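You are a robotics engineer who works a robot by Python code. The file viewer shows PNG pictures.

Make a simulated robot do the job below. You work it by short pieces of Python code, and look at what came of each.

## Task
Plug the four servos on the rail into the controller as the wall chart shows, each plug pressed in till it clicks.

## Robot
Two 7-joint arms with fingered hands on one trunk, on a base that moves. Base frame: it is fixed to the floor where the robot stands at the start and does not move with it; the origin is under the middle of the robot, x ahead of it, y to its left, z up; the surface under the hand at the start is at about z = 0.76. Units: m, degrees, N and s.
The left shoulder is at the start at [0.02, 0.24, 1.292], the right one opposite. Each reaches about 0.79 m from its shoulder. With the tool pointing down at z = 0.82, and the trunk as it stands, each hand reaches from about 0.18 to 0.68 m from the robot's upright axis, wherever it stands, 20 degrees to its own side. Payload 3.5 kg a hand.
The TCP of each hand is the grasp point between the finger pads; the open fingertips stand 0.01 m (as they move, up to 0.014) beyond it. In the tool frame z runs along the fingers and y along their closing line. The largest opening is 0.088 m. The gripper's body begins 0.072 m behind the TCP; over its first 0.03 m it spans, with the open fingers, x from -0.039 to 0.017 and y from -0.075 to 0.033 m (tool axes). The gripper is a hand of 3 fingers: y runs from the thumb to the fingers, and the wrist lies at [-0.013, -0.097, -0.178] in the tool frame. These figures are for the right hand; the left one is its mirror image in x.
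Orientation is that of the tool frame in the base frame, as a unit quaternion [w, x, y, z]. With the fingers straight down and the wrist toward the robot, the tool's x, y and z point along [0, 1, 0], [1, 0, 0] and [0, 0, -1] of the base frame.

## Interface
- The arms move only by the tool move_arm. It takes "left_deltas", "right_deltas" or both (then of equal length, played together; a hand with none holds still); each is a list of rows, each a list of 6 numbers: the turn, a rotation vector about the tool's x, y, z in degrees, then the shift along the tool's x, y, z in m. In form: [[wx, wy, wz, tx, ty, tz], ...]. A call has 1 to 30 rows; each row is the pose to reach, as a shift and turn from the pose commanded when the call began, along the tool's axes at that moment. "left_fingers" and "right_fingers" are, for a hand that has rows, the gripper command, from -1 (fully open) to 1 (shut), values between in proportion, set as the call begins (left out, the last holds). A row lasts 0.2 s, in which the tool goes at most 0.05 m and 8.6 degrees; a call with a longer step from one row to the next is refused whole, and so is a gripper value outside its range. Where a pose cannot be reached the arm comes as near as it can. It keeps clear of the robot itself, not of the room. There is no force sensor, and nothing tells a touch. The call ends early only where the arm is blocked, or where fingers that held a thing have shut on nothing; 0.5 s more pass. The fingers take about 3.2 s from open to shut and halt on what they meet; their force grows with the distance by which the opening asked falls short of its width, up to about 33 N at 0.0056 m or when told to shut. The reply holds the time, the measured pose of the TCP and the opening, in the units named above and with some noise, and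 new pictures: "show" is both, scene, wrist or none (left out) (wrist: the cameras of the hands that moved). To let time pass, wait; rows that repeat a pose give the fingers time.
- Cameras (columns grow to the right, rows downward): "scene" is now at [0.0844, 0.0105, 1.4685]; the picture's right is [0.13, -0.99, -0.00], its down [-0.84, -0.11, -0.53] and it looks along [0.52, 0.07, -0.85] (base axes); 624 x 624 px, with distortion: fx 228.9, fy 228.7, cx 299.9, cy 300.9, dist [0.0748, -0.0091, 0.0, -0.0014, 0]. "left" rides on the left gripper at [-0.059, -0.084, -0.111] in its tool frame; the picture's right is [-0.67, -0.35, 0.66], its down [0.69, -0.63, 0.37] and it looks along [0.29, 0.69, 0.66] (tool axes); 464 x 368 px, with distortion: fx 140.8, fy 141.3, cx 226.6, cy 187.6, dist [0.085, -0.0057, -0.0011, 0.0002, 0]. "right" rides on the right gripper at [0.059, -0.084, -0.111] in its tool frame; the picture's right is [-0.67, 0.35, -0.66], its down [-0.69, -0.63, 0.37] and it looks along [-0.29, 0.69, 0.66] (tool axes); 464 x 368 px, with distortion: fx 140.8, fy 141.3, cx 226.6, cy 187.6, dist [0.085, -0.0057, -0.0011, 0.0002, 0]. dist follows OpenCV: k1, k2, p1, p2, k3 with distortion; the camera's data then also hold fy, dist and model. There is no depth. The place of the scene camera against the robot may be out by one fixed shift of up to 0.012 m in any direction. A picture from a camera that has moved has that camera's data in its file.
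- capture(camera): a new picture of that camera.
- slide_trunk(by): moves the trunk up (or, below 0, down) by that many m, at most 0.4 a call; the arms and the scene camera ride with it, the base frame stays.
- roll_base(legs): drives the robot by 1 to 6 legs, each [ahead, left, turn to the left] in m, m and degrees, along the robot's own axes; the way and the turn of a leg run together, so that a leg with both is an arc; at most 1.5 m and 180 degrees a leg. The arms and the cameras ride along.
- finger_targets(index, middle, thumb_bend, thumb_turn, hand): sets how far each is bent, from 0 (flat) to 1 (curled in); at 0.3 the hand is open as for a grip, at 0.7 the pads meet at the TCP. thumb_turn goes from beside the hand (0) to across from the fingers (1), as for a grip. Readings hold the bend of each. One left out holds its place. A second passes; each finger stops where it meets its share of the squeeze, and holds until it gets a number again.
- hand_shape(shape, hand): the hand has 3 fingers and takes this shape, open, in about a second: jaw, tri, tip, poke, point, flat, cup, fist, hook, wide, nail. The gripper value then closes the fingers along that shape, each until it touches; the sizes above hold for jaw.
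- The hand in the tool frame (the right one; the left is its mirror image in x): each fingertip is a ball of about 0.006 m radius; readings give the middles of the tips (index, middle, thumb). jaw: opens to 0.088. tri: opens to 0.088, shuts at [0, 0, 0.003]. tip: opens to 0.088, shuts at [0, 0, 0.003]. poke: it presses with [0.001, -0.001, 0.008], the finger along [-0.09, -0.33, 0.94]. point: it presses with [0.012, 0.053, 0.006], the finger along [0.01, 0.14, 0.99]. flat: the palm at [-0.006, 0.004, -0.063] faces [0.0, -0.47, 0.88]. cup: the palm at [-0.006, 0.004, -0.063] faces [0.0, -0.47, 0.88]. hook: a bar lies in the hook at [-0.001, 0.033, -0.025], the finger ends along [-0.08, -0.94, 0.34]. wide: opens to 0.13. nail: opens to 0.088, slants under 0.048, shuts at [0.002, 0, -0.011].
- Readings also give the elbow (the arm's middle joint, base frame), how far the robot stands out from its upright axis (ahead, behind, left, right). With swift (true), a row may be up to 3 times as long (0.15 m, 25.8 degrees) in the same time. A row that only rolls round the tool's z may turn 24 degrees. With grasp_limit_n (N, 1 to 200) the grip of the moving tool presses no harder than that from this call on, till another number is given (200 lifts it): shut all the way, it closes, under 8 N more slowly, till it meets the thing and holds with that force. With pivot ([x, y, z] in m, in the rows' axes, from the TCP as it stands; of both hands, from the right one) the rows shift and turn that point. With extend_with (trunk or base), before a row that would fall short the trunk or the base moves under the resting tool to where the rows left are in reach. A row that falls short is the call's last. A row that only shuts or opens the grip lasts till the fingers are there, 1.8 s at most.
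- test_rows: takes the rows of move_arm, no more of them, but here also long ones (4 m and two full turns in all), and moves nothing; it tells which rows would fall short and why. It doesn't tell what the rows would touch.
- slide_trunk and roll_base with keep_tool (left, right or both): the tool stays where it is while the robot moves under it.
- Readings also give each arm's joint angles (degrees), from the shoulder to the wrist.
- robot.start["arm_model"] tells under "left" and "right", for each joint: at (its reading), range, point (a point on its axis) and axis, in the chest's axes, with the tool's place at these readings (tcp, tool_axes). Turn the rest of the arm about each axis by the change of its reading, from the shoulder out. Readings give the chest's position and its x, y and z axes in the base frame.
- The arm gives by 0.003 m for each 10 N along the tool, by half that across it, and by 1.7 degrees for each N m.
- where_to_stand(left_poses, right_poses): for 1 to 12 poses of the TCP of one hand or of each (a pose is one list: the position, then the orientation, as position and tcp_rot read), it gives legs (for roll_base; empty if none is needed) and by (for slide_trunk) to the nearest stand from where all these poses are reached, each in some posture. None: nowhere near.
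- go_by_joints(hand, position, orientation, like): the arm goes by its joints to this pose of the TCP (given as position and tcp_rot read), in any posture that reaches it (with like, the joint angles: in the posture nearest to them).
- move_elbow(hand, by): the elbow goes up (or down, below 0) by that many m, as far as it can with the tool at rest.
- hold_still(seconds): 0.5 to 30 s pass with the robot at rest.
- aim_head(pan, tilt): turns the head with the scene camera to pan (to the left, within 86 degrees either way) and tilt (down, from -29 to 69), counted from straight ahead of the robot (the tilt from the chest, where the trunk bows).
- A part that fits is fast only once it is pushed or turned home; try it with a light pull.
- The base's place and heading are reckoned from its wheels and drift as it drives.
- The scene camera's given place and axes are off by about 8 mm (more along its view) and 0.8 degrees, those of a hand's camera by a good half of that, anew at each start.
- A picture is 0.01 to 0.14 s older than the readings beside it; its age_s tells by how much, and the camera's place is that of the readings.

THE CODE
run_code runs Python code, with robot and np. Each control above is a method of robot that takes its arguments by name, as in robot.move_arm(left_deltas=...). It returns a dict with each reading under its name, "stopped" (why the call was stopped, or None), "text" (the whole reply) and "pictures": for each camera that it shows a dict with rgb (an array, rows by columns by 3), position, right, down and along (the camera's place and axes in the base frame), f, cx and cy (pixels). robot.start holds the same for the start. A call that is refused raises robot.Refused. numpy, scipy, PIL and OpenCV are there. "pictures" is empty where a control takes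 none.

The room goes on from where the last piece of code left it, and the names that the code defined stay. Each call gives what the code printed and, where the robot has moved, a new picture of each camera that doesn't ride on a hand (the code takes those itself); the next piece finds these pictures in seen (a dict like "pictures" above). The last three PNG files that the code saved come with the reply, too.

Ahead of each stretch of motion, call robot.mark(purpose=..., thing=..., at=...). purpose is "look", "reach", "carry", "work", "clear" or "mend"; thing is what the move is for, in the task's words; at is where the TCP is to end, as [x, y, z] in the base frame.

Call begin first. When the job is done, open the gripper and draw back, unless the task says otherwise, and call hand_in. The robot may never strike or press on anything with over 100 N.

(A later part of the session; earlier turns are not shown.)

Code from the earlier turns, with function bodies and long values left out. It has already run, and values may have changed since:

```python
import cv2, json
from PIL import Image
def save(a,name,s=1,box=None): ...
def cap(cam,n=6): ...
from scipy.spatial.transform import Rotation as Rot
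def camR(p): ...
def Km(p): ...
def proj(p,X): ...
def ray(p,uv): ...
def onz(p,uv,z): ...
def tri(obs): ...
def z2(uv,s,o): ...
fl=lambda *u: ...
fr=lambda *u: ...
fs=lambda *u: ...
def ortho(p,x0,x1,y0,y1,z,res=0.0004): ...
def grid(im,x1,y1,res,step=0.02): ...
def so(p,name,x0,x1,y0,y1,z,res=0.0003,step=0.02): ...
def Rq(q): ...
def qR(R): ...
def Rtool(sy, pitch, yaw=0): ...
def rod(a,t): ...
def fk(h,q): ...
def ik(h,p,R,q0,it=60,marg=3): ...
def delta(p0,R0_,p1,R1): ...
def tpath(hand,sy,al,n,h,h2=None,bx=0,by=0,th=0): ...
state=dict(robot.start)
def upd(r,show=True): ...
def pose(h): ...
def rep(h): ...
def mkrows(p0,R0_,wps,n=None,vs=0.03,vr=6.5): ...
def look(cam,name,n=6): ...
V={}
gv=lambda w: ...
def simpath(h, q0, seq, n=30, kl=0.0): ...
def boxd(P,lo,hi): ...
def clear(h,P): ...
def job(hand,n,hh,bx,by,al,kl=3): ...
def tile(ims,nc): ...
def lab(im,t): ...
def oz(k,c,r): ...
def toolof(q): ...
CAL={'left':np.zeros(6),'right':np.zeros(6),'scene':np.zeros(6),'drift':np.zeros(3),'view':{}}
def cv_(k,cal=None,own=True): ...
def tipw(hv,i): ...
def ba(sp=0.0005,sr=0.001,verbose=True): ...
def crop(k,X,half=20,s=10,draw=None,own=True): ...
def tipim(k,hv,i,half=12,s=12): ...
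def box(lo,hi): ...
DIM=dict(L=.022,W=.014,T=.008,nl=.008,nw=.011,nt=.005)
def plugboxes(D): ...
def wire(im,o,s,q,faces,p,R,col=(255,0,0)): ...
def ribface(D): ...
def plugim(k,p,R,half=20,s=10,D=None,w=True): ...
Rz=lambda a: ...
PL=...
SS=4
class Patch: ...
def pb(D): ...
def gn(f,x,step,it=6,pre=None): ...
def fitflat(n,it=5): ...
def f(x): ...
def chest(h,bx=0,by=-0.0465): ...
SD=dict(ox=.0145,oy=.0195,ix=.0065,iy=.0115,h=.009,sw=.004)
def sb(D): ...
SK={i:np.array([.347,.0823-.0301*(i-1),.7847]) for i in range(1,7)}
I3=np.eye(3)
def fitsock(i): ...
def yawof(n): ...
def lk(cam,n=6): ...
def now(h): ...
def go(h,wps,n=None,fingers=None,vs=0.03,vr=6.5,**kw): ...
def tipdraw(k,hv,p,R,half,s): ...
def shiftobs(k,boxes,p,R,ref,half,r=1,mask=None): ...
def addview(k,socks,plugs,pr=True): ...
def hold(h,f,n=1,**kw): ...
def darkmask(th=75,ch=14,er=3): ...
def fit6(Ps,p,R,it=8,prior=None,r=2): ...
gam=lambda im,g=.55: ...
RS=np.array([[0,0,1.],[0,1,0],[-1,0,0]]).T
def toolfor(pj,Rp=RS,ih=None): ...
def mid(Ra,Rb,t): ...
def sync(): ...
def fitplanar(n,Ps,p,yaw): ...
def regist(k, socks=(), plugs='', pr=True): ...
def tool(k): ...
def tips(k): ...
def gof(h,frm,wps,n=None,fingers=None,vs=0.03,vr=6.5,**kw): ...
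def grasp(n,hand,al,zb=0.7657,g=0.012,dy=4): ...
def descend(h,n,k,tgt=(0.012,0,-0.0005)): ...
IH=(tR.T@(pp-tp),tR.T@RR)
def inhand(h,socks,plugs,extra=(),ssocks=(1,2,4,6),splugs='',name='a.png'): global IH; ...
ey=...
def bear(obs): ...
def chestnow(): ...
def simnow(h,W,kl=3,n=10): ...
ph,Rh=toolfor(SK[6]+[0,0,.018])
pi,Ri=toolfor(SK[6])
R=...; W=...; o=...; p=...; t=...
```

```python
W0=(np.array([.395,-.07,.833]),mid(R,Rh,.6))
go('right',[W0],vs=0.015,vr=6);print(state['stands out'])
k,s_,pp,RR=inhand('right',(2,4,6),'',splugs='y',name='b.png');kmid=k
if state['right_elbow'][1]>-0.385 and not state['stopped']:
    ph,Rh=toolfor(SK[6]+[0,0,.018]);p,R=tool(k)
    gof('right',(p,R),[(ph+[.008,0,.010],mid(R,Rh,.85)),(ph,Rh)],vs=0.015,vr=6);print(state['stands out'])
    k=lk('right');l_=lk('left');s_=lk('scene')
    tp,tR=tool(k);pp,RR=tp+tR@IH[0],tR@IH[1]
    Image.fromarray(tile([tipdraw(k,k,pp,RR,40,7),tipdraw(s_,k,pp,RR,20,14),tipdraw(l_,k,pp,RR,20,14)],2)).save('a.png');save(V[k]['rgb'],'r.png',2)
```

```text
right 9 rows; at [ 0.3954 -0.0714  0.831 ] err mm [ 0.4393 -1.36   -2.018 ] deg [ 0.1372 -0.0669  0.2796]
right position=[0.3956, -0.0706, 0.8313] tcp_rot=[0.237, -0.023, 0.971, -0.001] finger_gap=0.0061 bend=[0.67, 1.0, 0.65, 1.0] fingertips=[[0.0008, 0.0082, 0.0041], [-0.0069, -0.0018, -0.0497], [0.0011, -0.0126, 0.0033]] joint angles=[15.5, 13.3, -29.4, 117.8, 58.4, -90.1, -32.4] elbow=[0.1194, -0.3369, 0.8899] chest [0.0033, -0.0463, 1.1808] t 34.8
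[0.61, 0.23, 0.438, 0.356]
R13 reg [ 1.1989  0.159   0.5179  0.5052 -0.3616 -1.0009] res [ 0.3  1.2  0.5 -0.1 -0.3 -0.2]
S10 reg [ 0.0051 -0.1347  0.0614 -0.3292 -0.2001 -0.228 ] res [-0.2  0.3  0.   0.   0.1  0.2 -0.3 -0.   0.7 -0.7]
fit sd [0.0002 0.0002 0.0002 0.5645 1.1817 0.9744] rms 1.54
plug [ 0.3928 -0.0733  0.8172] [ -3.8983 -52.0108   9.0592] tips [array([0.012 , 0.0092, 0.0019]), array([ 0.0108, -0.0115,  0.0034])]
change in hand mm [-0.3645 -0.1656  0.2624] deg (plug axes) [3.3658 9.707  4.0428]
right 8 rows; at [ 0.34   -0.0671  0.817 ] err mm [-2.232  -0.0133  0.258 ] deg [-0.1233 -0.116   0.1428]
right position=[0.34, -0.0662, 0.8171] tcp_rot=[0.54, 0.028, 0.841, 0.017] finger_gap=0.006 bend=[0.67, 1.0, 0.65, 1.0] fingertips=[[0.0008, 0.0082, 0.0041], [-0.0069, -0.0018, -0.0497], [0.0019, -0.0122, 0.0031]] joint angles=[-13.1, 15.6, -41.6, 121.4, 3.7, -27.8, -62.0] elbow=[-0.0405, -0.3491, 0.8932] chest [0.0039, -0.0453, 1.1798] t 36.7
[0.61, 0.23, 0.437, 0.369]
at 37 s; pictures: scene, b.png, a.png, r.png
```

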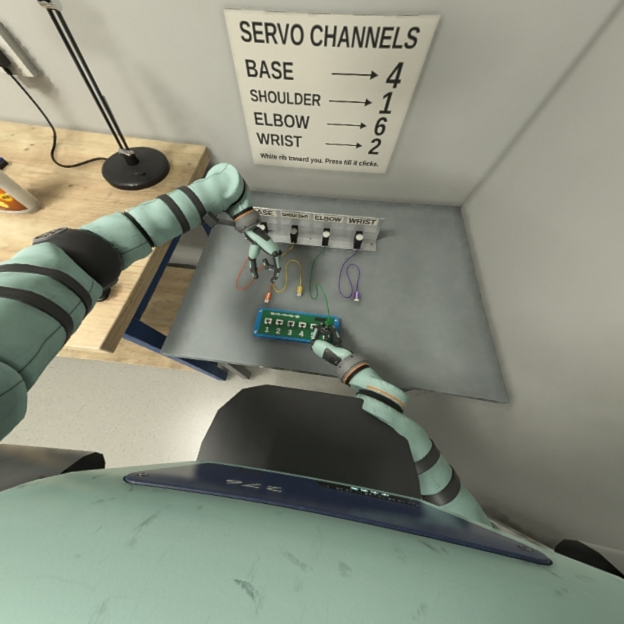

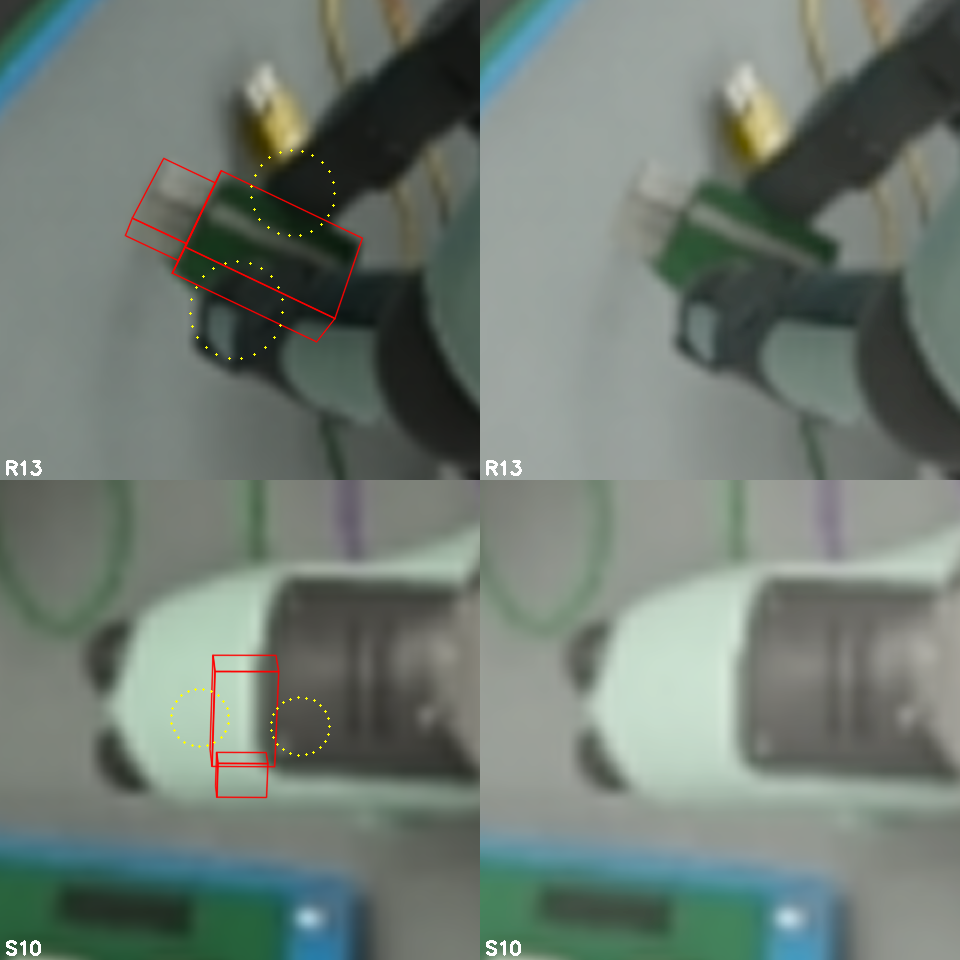

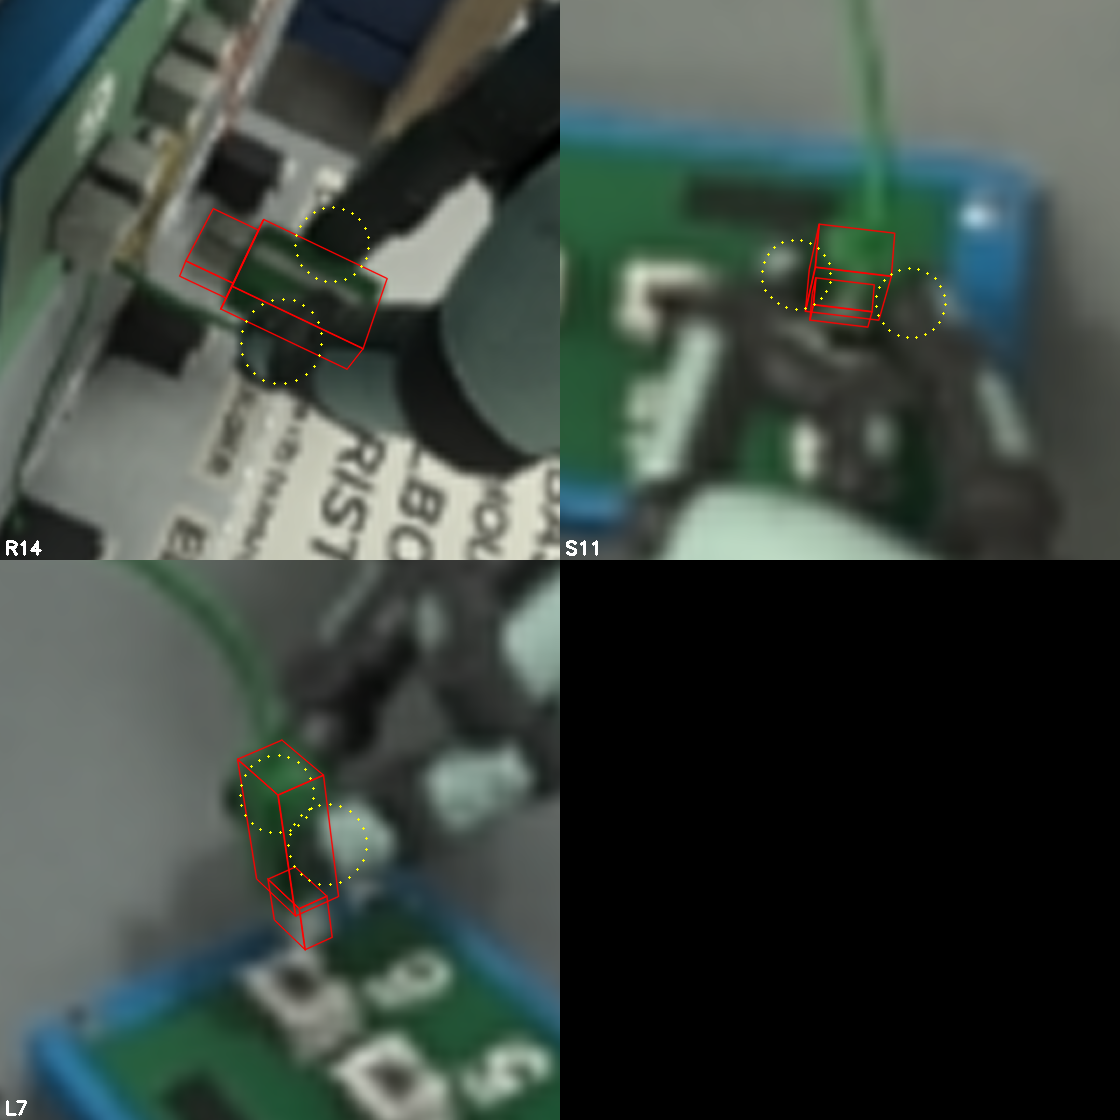

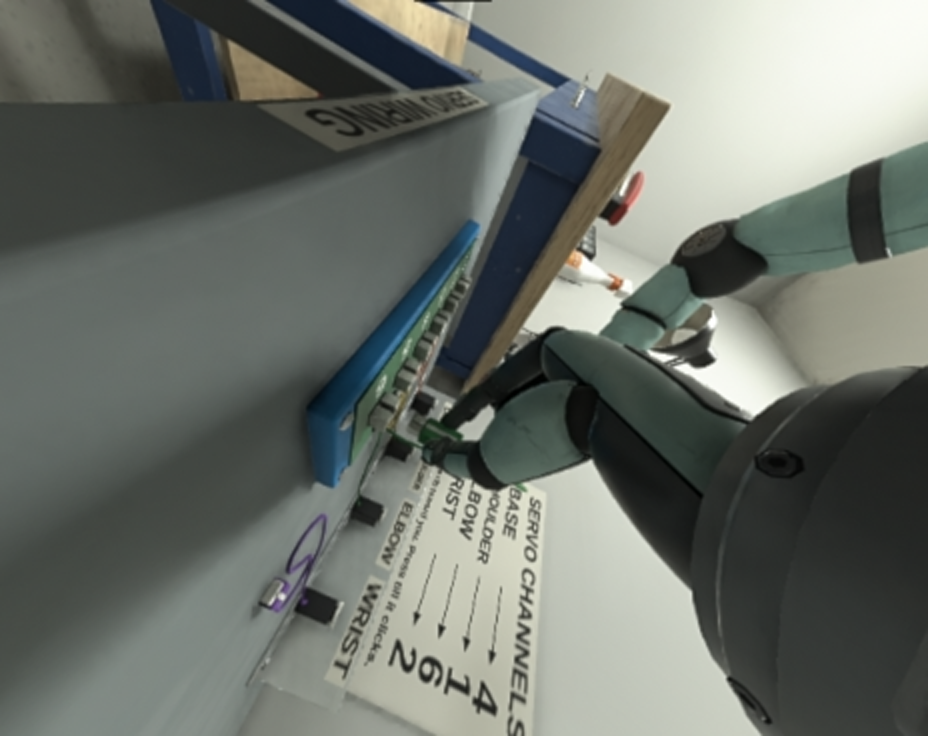

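```python
SK[3]=(SK[2]+SK[4])/2;SK[5]=(SK[4]+SK[6])/2
addview('R13',(1,2,4,6),'op');addview('R14',(4,6),'p');addview('L7',(1,2,4,6),'o');addview('S11',(1,2,4),'oyp')
ba(sp=0.0005,sr=0.0008,verbose=False);sync()
for e in('R13','R14','L7','S11'):print(e,CAL['view'][e]*1000)
def sockdraw(k,i,pp,RR,half,s,g=.6,w=True):
    im,o,q=crop(k,(SK[i]+pp+RR@[.008,0,0])/2,half,s);im=gam(im,g)
    if w:
        for nm,F in plugboxes(DIM)[:2]: wire(im,o,s,q,F,pp,RR)
        wire(im,o,s,q,ribface(DIM),pp,RR,(0,0,255))
        for j in SK: wire(im,o,s,q,box([-SD['ox']/2,-SD['oy']/2,-.009],[SD['ox']/2,SD['oy']/2,0]),SK[j],I3,(255,255,0))
    return lab(im,k)
tp,tR=tool('R14');pp,RR=tp+tR@IH[0],tR@IH[1]
Image.fromarray(tile([sockdraw(e,6,pp,RR,h_,s,w=w) for e,h_,s in(('R14',30,10),('L7',15,20)) for w in(1,0)],2)).save('a.png')
```

```text
R13 1 2.03 [-0.1646 -0.3862]
R13 2 1.97 [-0.025  -0.1874]
R13 4 1.01 [-0.0508  0.0029]
R13 6 0.89 [0.0487 0.0048]
R13 o 0.71 [-0.1792 -0.1776]
R13 p 1.1 [-0.0301 -0.1286]
R14 4 1.1 [-0.397  -0.9625]
R14 6 1.29 [-0.1261 -1.1383]
R14 p 1.15 [-0.5231 -0.4021]
L7 1 0.89 [-0.2363  0.1489]
L7 2 0.88 [-0.0429  0.3107]
L7 4 0.87 [-0.1334  0.2297]
L7 6 1.08 [-0.2184  0.0145]
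L7 o 0.94 [-0.0664  0.1889]
S11 1 0.85 [-0.1097  0.0119]
S11 2 0.83 [-0.1205 -0.0212]
S11 4 0.72 [-0.1388 -0.0176]
S11 o 0.58 [-0.1412  0.0788]
S11 y 0.7 [-0.2047  0.088 ]
S11 p 0.61 [-0.1632  0.0363]
left [-0.0041  0.0027 -0.0012 -0.0058 -0.0052  0.0013] sd [0.0005 0.0006 0.0006 0.0017 0.0017 0.0015]
right [-0.0014 -0.0025 -0.0055  0.001   0.0001 -0.0013] sd [0.0005 0.0004 0.0005 0.0015 0.0015 0.0014]
scene [ 0.0024 -0.0114  0.0108 -0.0092  0.0003 -0.0069] sd [0.0015 0.0017 0.001  0.0028 0.0025 0.0016]
drift [ 0.0002 -0.0007 -0.0009]
{1: array([0.3476, 0.0826, 0.7844]), 2: array([0.3476, 0.0524, 0.7843]), 4: array([ 0.3476, -0.008 ,  0.7842]), 6: array([ 0.3476, -0.0681,  0.7842])}
{'p': array([ 0.4518, -0.148 ,  0.7652]), 'g': array([ 0.4799, -0.0746,  0.7661]), 'y': array([0.4485, 0.0142, 0.7651]), 'o': array([0.4158, 0.1016, 0.7652])}
R13 [ 0.5866  0.067   0.2589  0.1439 -0.2744 -0.5954]
R14 [ 0.3955 -0.1905 -0.0041  0.0821 -0.0078  0.0537]
L7 [-0.1676  0.071   0.0276  0.0729  0.09   -0.1425]
S11 [ 0.0089 -0.1117  0.0493 -0.1596 -0.0798 -0.1101]
at 37 s; pictures: a.png
```

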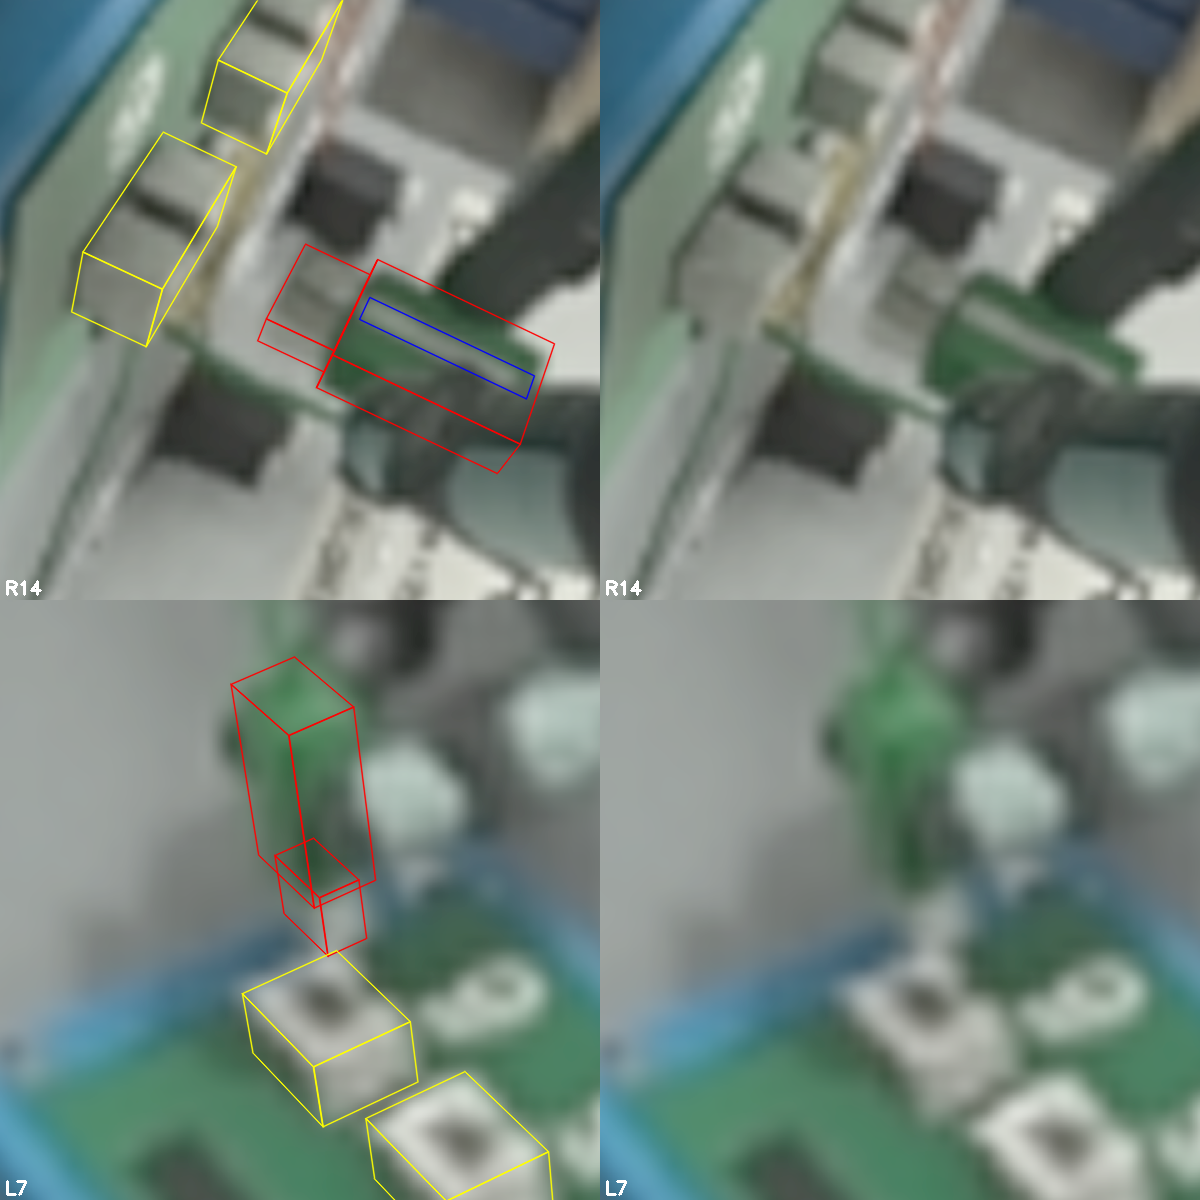

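```python
class Patch2(Patch):
    def __init__(s,*a,g=.65,sp=4,**k):
        super().__init__(*a,**k);s.im=255*(s.im/255)**g;s.sp=sp
    def near(s,boxes,p,R,r=3):
        super().near(boxes,p,R,r);m=s.wn>0;yy,xx=np.nonzero(m);G=np.arange(0,s.n+s.sp,s.sp)
        B=np.stack([np.maximum(0,1-abs(yy-a)/s.sp)*np.maximum(0,1-abs(xx-b)/s.sp) for a in G for b in G],1);s.B=B[:,B.sum(0)>.05]
        C=s.cover(boxes,p,R);bgm=(C[...,0]>.85).astype(float)
        s.bg0=(cv2.GaussianBlur(s.im*bgm[...,None],(0,0),1.0)/(cv2.GaussianBlur(bgm,(0,0),1.0)[...,None]+1e-9))
        w=np.clip(cv2.GaussianBlur(bgm,(0,0),1.0)*200,0,1)[...,None];far=cv2.GaussianBlur(s.im*bgm[...,None],(0,0),4)/(cv2.GaussianBlur(bgm,(0,0),4)[...,None]+1e-9);s.bg0=w*s.bg0+(1-w)*far
    def res(s,boxes,p,R):
        C=s.cover(boxes,p,R);m=s.wn>0;Cm=C[m];mu=s.im[m].mean(0)
        A=np.c_[Cm[:,1:],Cm[:,:1]*s.B];base=Cm[:,:1]*s.bg0[m]+(1-Cm[:,:1])*mu
        lam=np.r_[[.02]*(Cm.shape[1]-1),[.5]*s.B.shape[1]]
        col=np.linalg.solve(A.T@A+np.diag(lam),A.T@(s.im[m]-base));s.pred=np.zeros_like(s.im);s.pred[m]=A@col+base
        return ((s.pred-s.im)[m]@s.T).ravel()/4
_,o14,q14=crop('R14',(SK[6]+pp+RR@[.008,0,0])/2,30,10)
THP={'right':np.array([z2(u,10,o14) for u in((335,440),(365,390),(415,364),(475,356),(495,378),(700,380),(700,700),(335,700))])}
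def polymask(P):
    def f(s):
        m=np.ones((s.n,s.n),np.uint8);cv2.fillPoly(m,[np.round((P-s.o)*16).astype(np.int32)],0,shift=4);return m
    return f
def ballmask(Xs,rs):
    def f(s):
        d=s.d/np.linalg.norm(s.d,axis=1)[:,None];m=np.ones(len(d))
        for X,r in zip(Xs,rs): m*=np.linalg.norm(np.cross(d,X-s.c),axis=1)>r
        return (m.reshape(s.n,SS,s.n,SS).mean((1,3))>.9).astype(np.uint8)
    return f
def fingerballs(k,which=(0,)):
    p,R=tool(k);T=V[k]['tips'];Xs=[]
    for i in which:
        dirn=np.array([0,.42,-.9]) if i==0 else np.array([0,-.55,-.83])
        Xs+=[p+R@(T[i]+dirn*t) for t in(0,.004,.008,.012,.016,.02,.025)]
    return ballmask(Xs,[.0052]*len(Xs))
def seaterr(pp,RR,i): return 'nose tip mm',((pp+RR@[-.008,0,0]-SK[i])*1000).round(2),'junction',((pp-SK[i])*1000).round(2),'rot',np.degrees(Rot.from_matrix(RR@RS.T).as_rotvec()).round(1)
c=pp+RR@[.007,0,0]
Ps=[Patch2('R14',c,22,mask=polymask(THP['right'])),Patch2('L7',c,13,mask=fingerballs('R14'),sp=3),Patch2('S11',c,9,mask=fingerballs('R14',(0,2)),sp=3)]
for sub in(Ps[:1],Ps[:2],Ps):
    a,b=fit6(sub,pp,RR,10,r=2);print(*seaterr(a,b,6),[b.T@(t-a) for t in tips('R14')])
Image.fromarray(tile([P.show() for P in Ps],2)).save('b.png')
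Image.fromarray(tile([sockdraw(e,6,a,b,h_,s) for e,h_,s in(('R14',30,10),('L7',15,20),('S11',15,20))],2)).save('a.png')
for e,s2 in(('R11','S8'),('R12','S9'),('R13',None)):
    tp,tR=tool(e);p1,R1_=tp+tR@IH[0],tR@IH[1];c=p1+R1_@[.007,0,0]
    p1,R1_=fit6([Patch2(e,c,22,mask=polymask(THP['right']))]+([Patch2(s2,c,10,mask=fingerballs(e,(0,2)),sp=3)] if s2 else []),p1,R1_,12)
    print(e,(tR.T@(p1-tp)-IH[0])*1000,np.degrees(Rot.from_matrix(IH[1].T@tR.T@R1_).as_rotvec()))
tp,tR=tool('R14');print('R14',(tR.T@(a-tp)-IH[0])*1000,np.degrees(Rot.from_matrix(IH[1].T@tR.T@b).as_rotvec()))
```

```text
fit sd [0.0002 0.0001 0.0001 0.8454 1.0885 0.9057] rms 0.99
nose tip mm [ 4.23  3.78 11.1 ] junction [ 3.49  2.84 19.01] rot [  7.4  -4.4 -14.6] [array([0.0116, 0.0058, 0.0077]), array([ 0.0124, -0.0144,  0.0045])]
fit sd [0.0002 0.0001 0.0001 0.6739 0.8425 0.8226] rms 1.14
nose tip mm [-0.24  1.22 10.78] junction [-0.3   0.62 18.75] rot [  4.3   0.1 -16.1] [array([0.0114, 0.008 , 0.0056]), array([ 0.0112, -0.0121,  0.0019])]
fit sd [0.0001 0.0001 0.0001 0.5796 0.6605 0.7196] rms 1.15
nose tip mm [-2.99 -0.45 10.6 ] junction [-2.68 -0.81 18.58] rot [  2.3   2.6 -16.8] [array([0.0117, 0.0095, 0.0043]), array([ 0.0108, -0.0105,  0.0003])]
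fit sd [0.0001 0.0001 0.0001 0.8515 0.8292 0.5855] rms 1.31
R11 [-0.9864 -1.563  -0.3762] [-7.3601 -5.4621 -1.3786]
fit sd [0.0001 0.0001 0.0002 1.069  1.2782 0.9588] rms 1.66
R12 [-0.2345  0.1373  0.7075] [-6.7321 -3.9342 -4.6384]
fit sd [0.0002 0.0001 0.0001 0.8597 0.7978 0.8349] rms 1.03
R13 [-0.7819 -0.5624  0.5372] [-19.6485  -4.5559  -4.5485]
R14 [ 0.6609 -0.6733 -0.8385] [-16.9352   2.7563  -2.3548]
at 37 s; pictures: b.png, a.png
```

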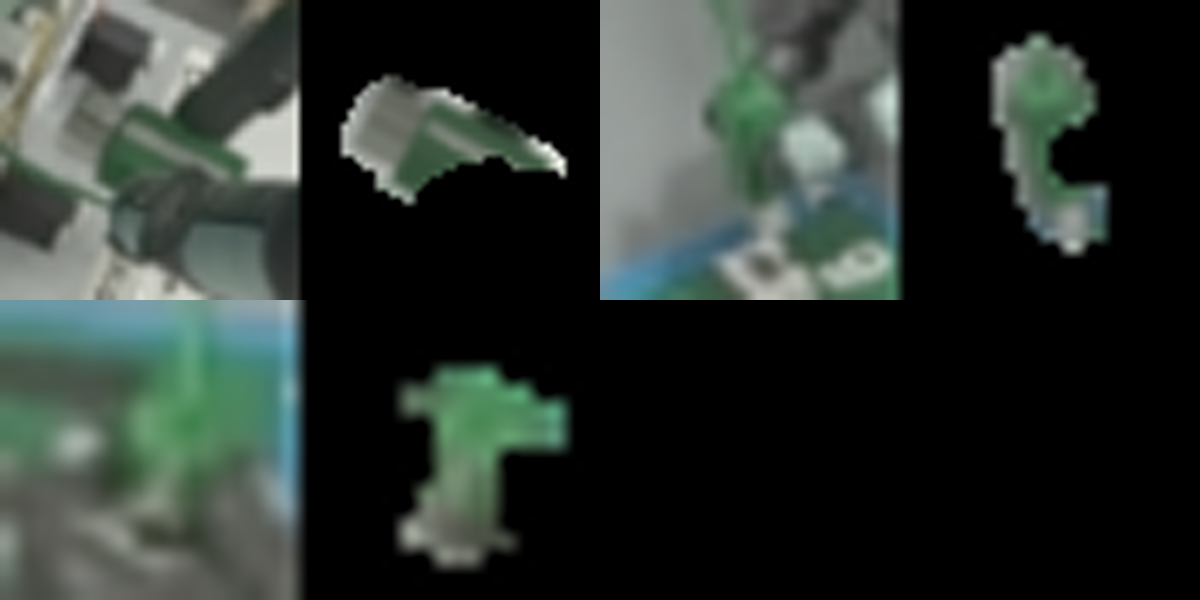

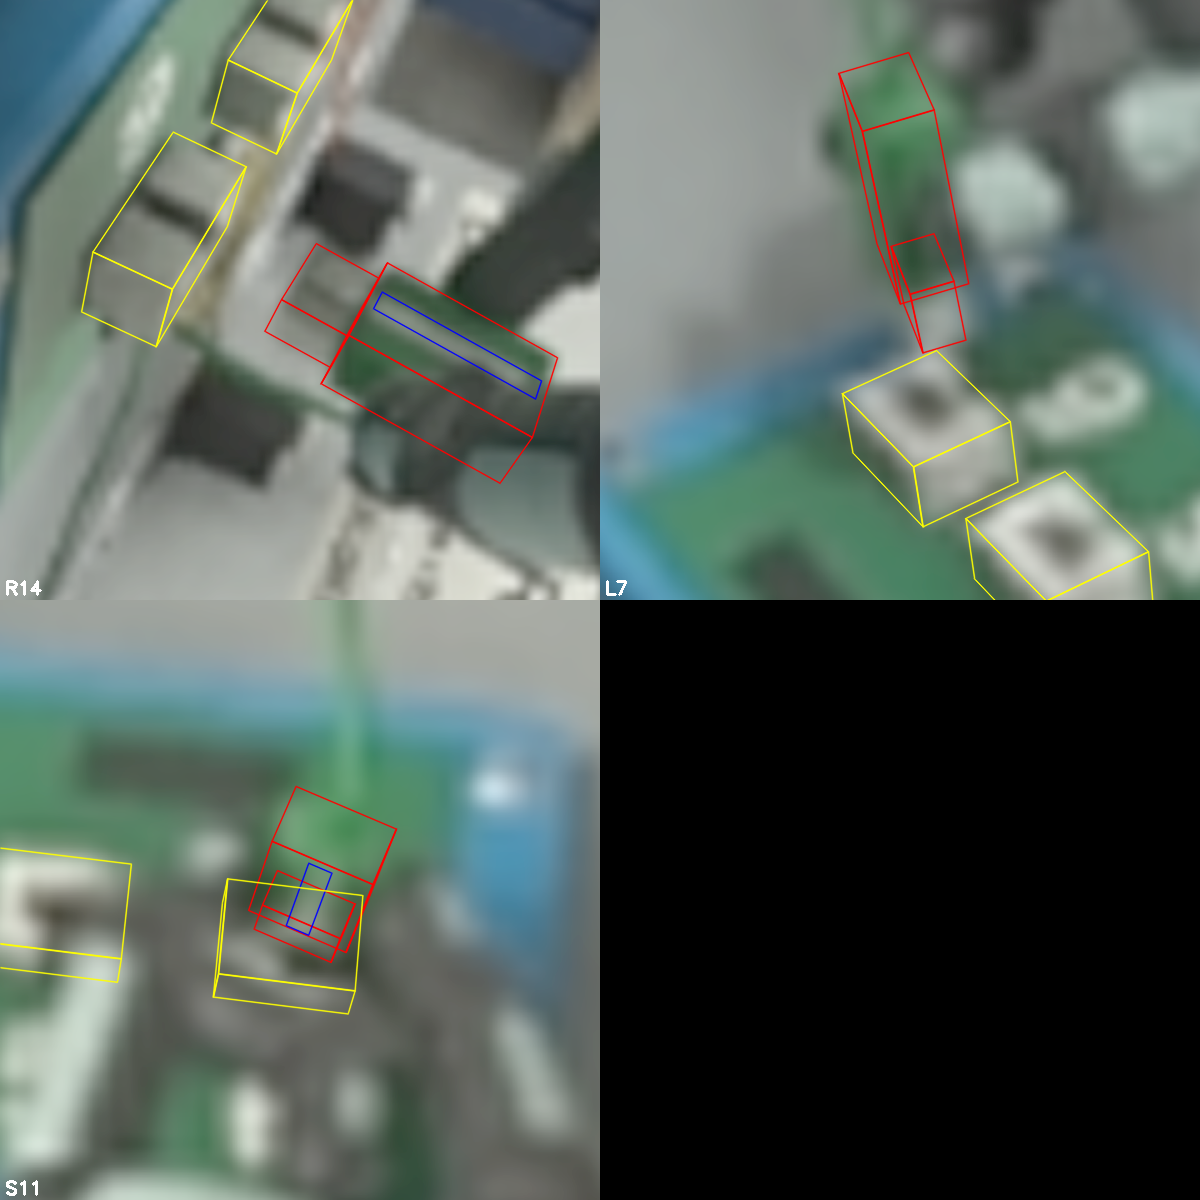

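```python
R14b=cap('right',20);V['R14']['rgb']=R14b['rgb'];V['L7']['rgb']=cap('left',20)['rgb']
def enh(k,b=(198,198,238,232),s=15):
    a=V[k]['rgb'][b[1]:b[3],b[0]:b[2]].astype(np.float32);a=cv2.resize(a,None,fx=s,fy=s,interpolation=cv2.INTER_LANCZOS4)
    a=np.log(np.clip(a,8,255));a=(a-np.log(15))/(np.log(230)-np.log(15));im=(np.clip(a,0,1)*255).astype(np.uint8)
    for x in range(0,im.shape[1],75):
        for y in range(0,im.shape[0],75): cv2.circle(im,(x,y),1,(255,0,0),-1)
    return lab(im,k)
Image.fromarray(tile([enh(k) for k in('R10','R12','R13','R14')],2)).save('a.png')
```

```text
at 37 s; pictures: a.png
```

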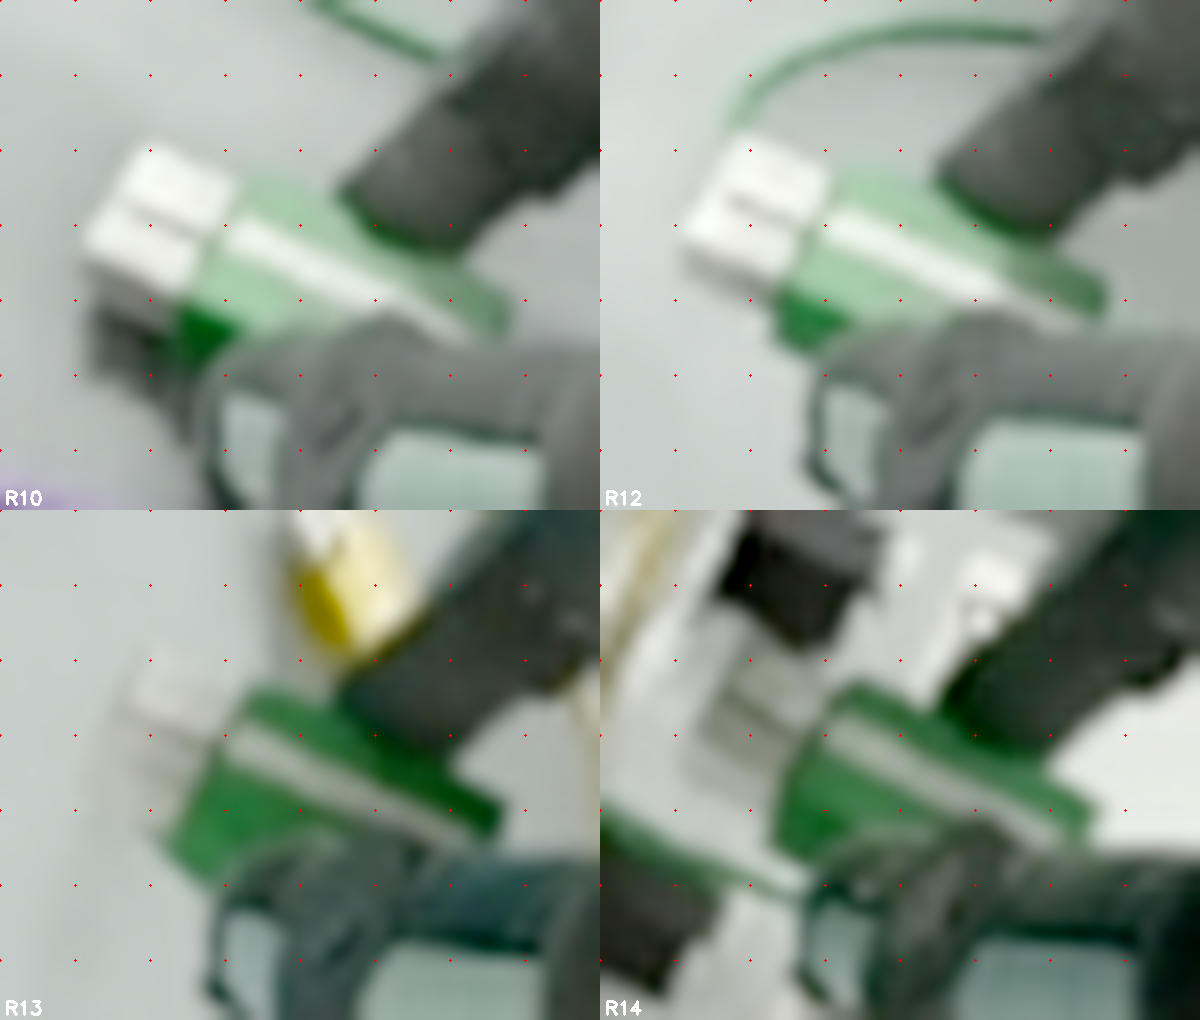

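```python
ZP=np.mean([PL[n][0][2] for n in 'oyp'])
def pickref(k,p0,yaw,h):
    P=[Patch2(k,p0+[.007,0,0],22,mask=polymask(THP[h]),g=1)]
    x,sd,r=gn(lambda x:np.concatenate([Q.res(pb(DIM),np.r_[x[:2],ZP],Rz(x[2])) for Q in P]),[*p0[:2],yaw],[.0003]*2+[1.5],10,lambda x,i:[Q.near(pb(DIM),np.r_[x[:2],ZP],Rz(x[2]),2) for Q in P])
    a,b=np.r_[x[:2],ZP],Rz(x[2]);tp,tR=tool(k);print('pick',x,r,[b.T@(t-a) for t in tips(k)]);return tR.T@(a-tp),tR.T@b
regist('R10',(4,6),'oyp');IH0=pickref('R10',np.array([.4801,-.0771,ZP]),2.5,'right')
G=np.array([.0115,0,.0012])
def mkprior(k,ih,st_=0.0006,sr=(2,10,3),w=3):
    tp,tR=tool(k);R0_=tR@ih[1];g0=tp+tR@ih[0]+R0_@G
    return lambda p,R:w*np.r_[(p+R@G-g0)/st_,np.degrees(Rot.from_matrix(R0_.T@R).as_rotvec())/sr]
def multifit(k,others,i,ih,h,gs=(1,1.5),pr=True):
    tp,tR=tool(k);p0,R0_=tp+tR@ih[0],tR@ih[1];c=p0+R0_@[.007,0,0];print('unchanged grip:',*seaterr(p0,R0_,i));out=[]
    for g in gs:
        Ps=[Patch2(k,c,22,mask=polymask(THP[h]),g=g)]+[Patch2(e,c,13 if e[0]!='S' else 9,mask=fingerballs(k,(0,) if e[0]!='S' else (0,2)),sp=3,g=g) for e in others]
        for P in Ps: P.im*=110/P.im.mean()
        for m in range(1,len(Ps)+1):
            a,b=fit6(Ps[:m],p0,R0_,10,prior=mkprior(k,ih));print(g,m,*seaterr(a,b,i));out.append((a,b))
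    return out
import io,contextlib
_fit6=fit6
def fit6(*a,**k):
    with contextlib.redirect_stdout(io.StringIO()): return _fit6(*a,**k)
out=multifit('R14',['L7','S11'],6,IH0,'right')
a,b=out[2]
Image.fromarray(tile([sockdraw(e,6,a,b,h_,s,w=w) for e,h_,s,w in(('R14',30,10,1),('L7',15,20,1),('S11',15,20,1),('S11',15,20,0))],2)).save('a.png')
```

```text
R10 reg [-0.0826 -0.2404 -0.3071  0.0736 -0.2003  0.9386] res [-0.5  0.2  0.3  0.   0.3 -0.1 -1.  -0.6  0.2  0.2]
pick [ 0.48   -0.0775  3.5966] 1.6563351985445092 [array([0.0121, 0.0104, 0.0029]), array([ 0.0105, -0.0097,  0.0025])]
unchanged grip: nose tip mm [-1.34 -0.6  11.25] junction [-1.94 -1.15 19.21] rot [ 4.  -4.2 -1.7]
1 1 nose tip mm [ 1.56  2.22 11.01] junction [ 0.89  1.32 18.93] rot [  7.   -4.1 -12. ]
1 2 nose tip mm [-1.34  0.56 10.7 ] junction [-1.4  -0.04 18.67] rot [  4.3   0.  -11.8]
1 3 nose tip mm [-2.03  0.04 10.7 ] junction [-2.22 -0.6  18.67] rot [  4.8  -0.8 -13.8]
1.5 1 nose tip mm [-0.02  1.27 10.79] junction [-0.26  0.62 18.76] rot [ 4.8 -1.4 -8.6]
1.5 2 nose tip mm [-1.37  0.46 10.67] junction [-1.35 -0.03 18.65] rot [ 3.5  0.4 -8. ]
1.5 3 nose tip mm [-1.49  0.43 10.76] junction [-1.73 -0.27 18.73] rot [ 5.1 -1.4 -7.7]
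at 37 s; pictures: a.png
```

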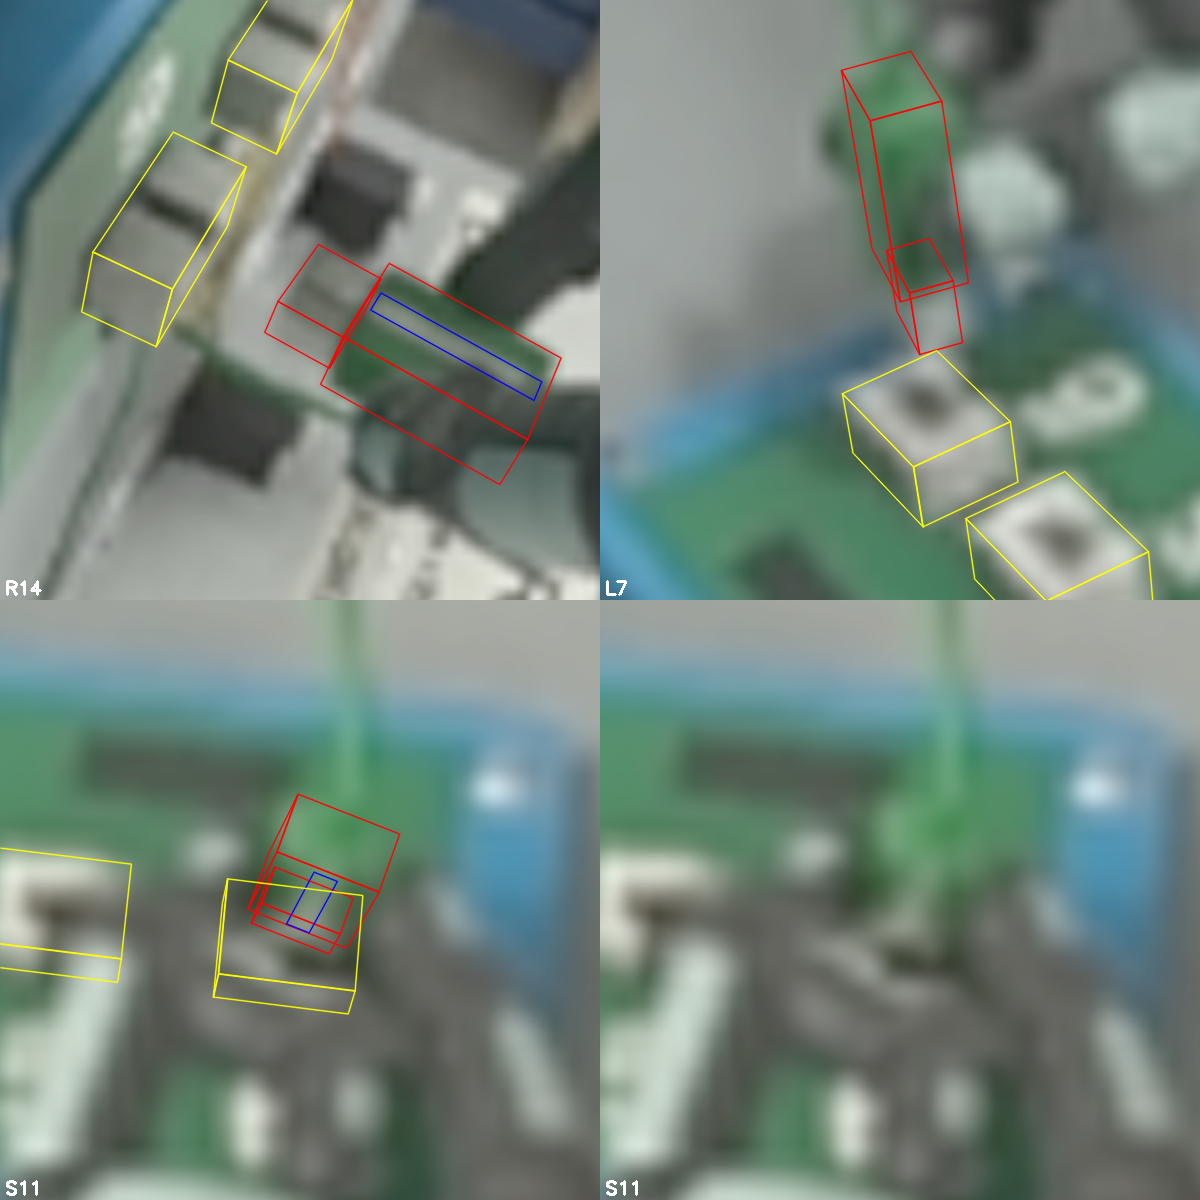

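```python
GM=2.2
class PatchL(Patch):
    def __init__(s,*a,sp=4,g=None,**k):
        Patch0.__init__(s,*a,**k);s.sp=sp;s.lin=(np.maximum(s.im,1)/255)**GM
        lum=cv2.GaussianBlur(s.lin.mean(-1),(0,0),.7);s.wt=255/GM*(lum+.01)**(1/GM-1)
        s.blur=BL[s.q['cam']]
    def near(s,boxes,p,R,r=2):
        Patch0.near(s,boxes,p,R,r);m=s.wn>0;yy,xx=np.nonzero(m);G_=np.arange(0,s.n+s.sp,s.sp)
        B=np.stack([np.maximum(0,1-abs(yy-a)/s.sp)*np.maximum(0,1-abs(xx-b)/s.sp) for a in G_ for b in G_],1);s.B=B[:,B.sum(0)>.05]
        C=s.cover(boxes,p,R);bgm=(C[...,0]>.97).astype(float);gb=lambda sg:cv2.GaussianBlur(s.lin*bgm[...,None],(0,0),sg)/(cv2.GaussianBlur(bgm,(0,0),sg)[...,None]+1e-9)
        w=np.clip(cv2.GaussianBlur(bgm,(0,0),1.0)*200,0,1)[...,None];s.bg0=w*gb(1.0)+(1-w)*gb(4)
    def res(s,boxes,p,R):
        C=s.cover(boxes,p,R);m=s.wn>0;Cm=C[m];mu=s.lin[m].mean(0);w=s.wt[m][:,None];wm=w.mean()
        A=np.c_[Cm[:,1:],Cm[:,:1]*s.B];base=Cm[:,:1]*s.bg0[m]+(1-Cm[:,:1])*mu
        lam=np.r_[[.01]*(Cm.shape[1]-1),[1.]*s.B.shape[1]];Aw=A*w/wm
        col=np.linalg.solve(Aw.T@Aw+np.diag(lam),Aw.T@((s.lin[m]-base)*w/wm));pr=A@col+base;s.pred=np.zeros_like(s.im);s.pred[m]=255*np.clip(pr,0,1)**(1/GM)
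        return (((pr-s.lin[m])*w)@s.T).ravel()/5
Patch0=Patch;BL={'left':.55,'right':.55,'scene':.55}
PV={'p':['R3','R2','R4','R5','R7','R9','L0','S2'],'o':['L3','L2','L7','R7','S2']}
PP={n:[PatchL(k,PL[n][0]+[.007,0,0],28 if k[0]=='R' else 18) for k in ks] for n,ks in PV.items()}
ks=['L','W','T','nl','nw','nt','rw','kh']
def f(x):
    D=dict(DIM,**dict(zip(ks,x)));return np.concatenate([P.res(pb(D),x[8+3*i:11+3*i],PL[n][1]) for i,n in enumerate('po') for P in PP[n]])
def pre(x,it):
    D=dict(DIM,**dict(zip(ks,x)));[P.near(pb(D),x[8+3*i:11+3*i],PL[n][1]) for i,n in enumerate('po') for P in PP[n]]
x=[DIM[k] for k in ks]+[*PL['p'][0],*PL['o'][0]]
for rnd in range(2):
    x,sd,r=gn(f,x,[.0003]*14,4,pre);print(x*1000,r);D=dict(DIM,**dict(zip(ks,x)))
    for cam in BL:
        e={}
        for bl in(.3,.4,.5,.6,.7,.8):
            rs=[]
            for i,n in enumerate('po'):
                for P in PP[n]:
                    if P.q['cam']==cam:P.blur=bl;rs.append(P.res(pb(D),x[8+3*i:11+3*i],PL[n][1]))
            e[bl]=round(float(np.sqrt(np.mean(np.concatenate(rs)**2))),3)
        BL[cam]=min(e,key=e.get);print(cam,e)
        for n in 'po':
            for P in PP[n]:P.blur=BL[P.q['cam']]
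DIM.update(zip(ks,x))
SP={i:[PatchL(k,SK[i],16) for k in ks] for i,ks in {1:['L0','L2','L3','L7','S2'],4:['L0','L3','R3','R7','R13','S2'],6:['L3','R2','R3','R4','R7','R13','S2']}.items()}
ks=list(SD)
x,sd,r=gn(lambda x:np.concatenate([P.res(sb(dict(zip(ks,x))),SK[i]+x[6:],I3) for i in SP for P in SP[i]]),[SD[k] for k in ks]+[0,0,0],[.0003]*9,6,lambda x,j:[P.near(sb(dict(zip(ks,x))),SK[i]+x[6:],I3,1) for i in SP for P in SP[i]]);SD.update(zip(ks,x));print(x*1000,r)
for i in SK:SK[i]=SK[i]+x[6:]
Image.fromarray(tile([P.show() for P in (PP['p'][3],PP['o'][0],SP[6][4],SP[6][5],SP[4][4],SP[1][2])],2)).save('a.png')
save(V['R13']['rgb'],'r.png',6,(80,110,260,260))
```

```text
[  21.8179   11.9929    8.2753    7.7148   10.1339    4.3765    2.4258    1.7964  451.6946 -147.8843  765.1681  415.5366  101.8072  765.0785] 1.0019395144836363
left {0.3: 1.052, 0.4: 1.008, 0.5: 0.991, 0.6: 1.004, 0.7: 1.044, 0.8: 1.102}
right {0.3: 1.131, 0.4: 1.075, 0.5: 1.032, 0.6: 1.009, 0.7: 1.005, 0.8: 1.021}
scene {0.3: 0.756, 0.4: 0.691, 0.5: 0.666, 0.6: 0.686, 0.7: 0.736, 0.8: 0.799}
[  21.8477   12.0568    8.0385    7.7558   10.2157    3.4891    2.4138    1.7551  451.7038 -147.9027  765.4587  415.4927  101.7901  765.1845] 0.9854706230599939
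left {0.3: 1.05, 0.4: 1.005, 0.5: 0.987, 0.6: 1.0, 0.7: 1.039, 0.8: 1.095}
right {0.3: 1.149, 0.4: 1.087, 0.5: 1.038, 0.6: 1.008, 0.7: 0.998, 0.8: 1.008}
scene {0.3: 0.765, 0.4: 0.694, 0.5: 0.663, 0.6: 0.678, 0.7: 0.726, 0.8: 0.79}
[11.8084 16.4298  7.0862 11.7697  8.8756  3.8843  0.0514  0.0146  0.0022] 1.0163442388887178
at 37 s; pictures: a.png, r.png
```

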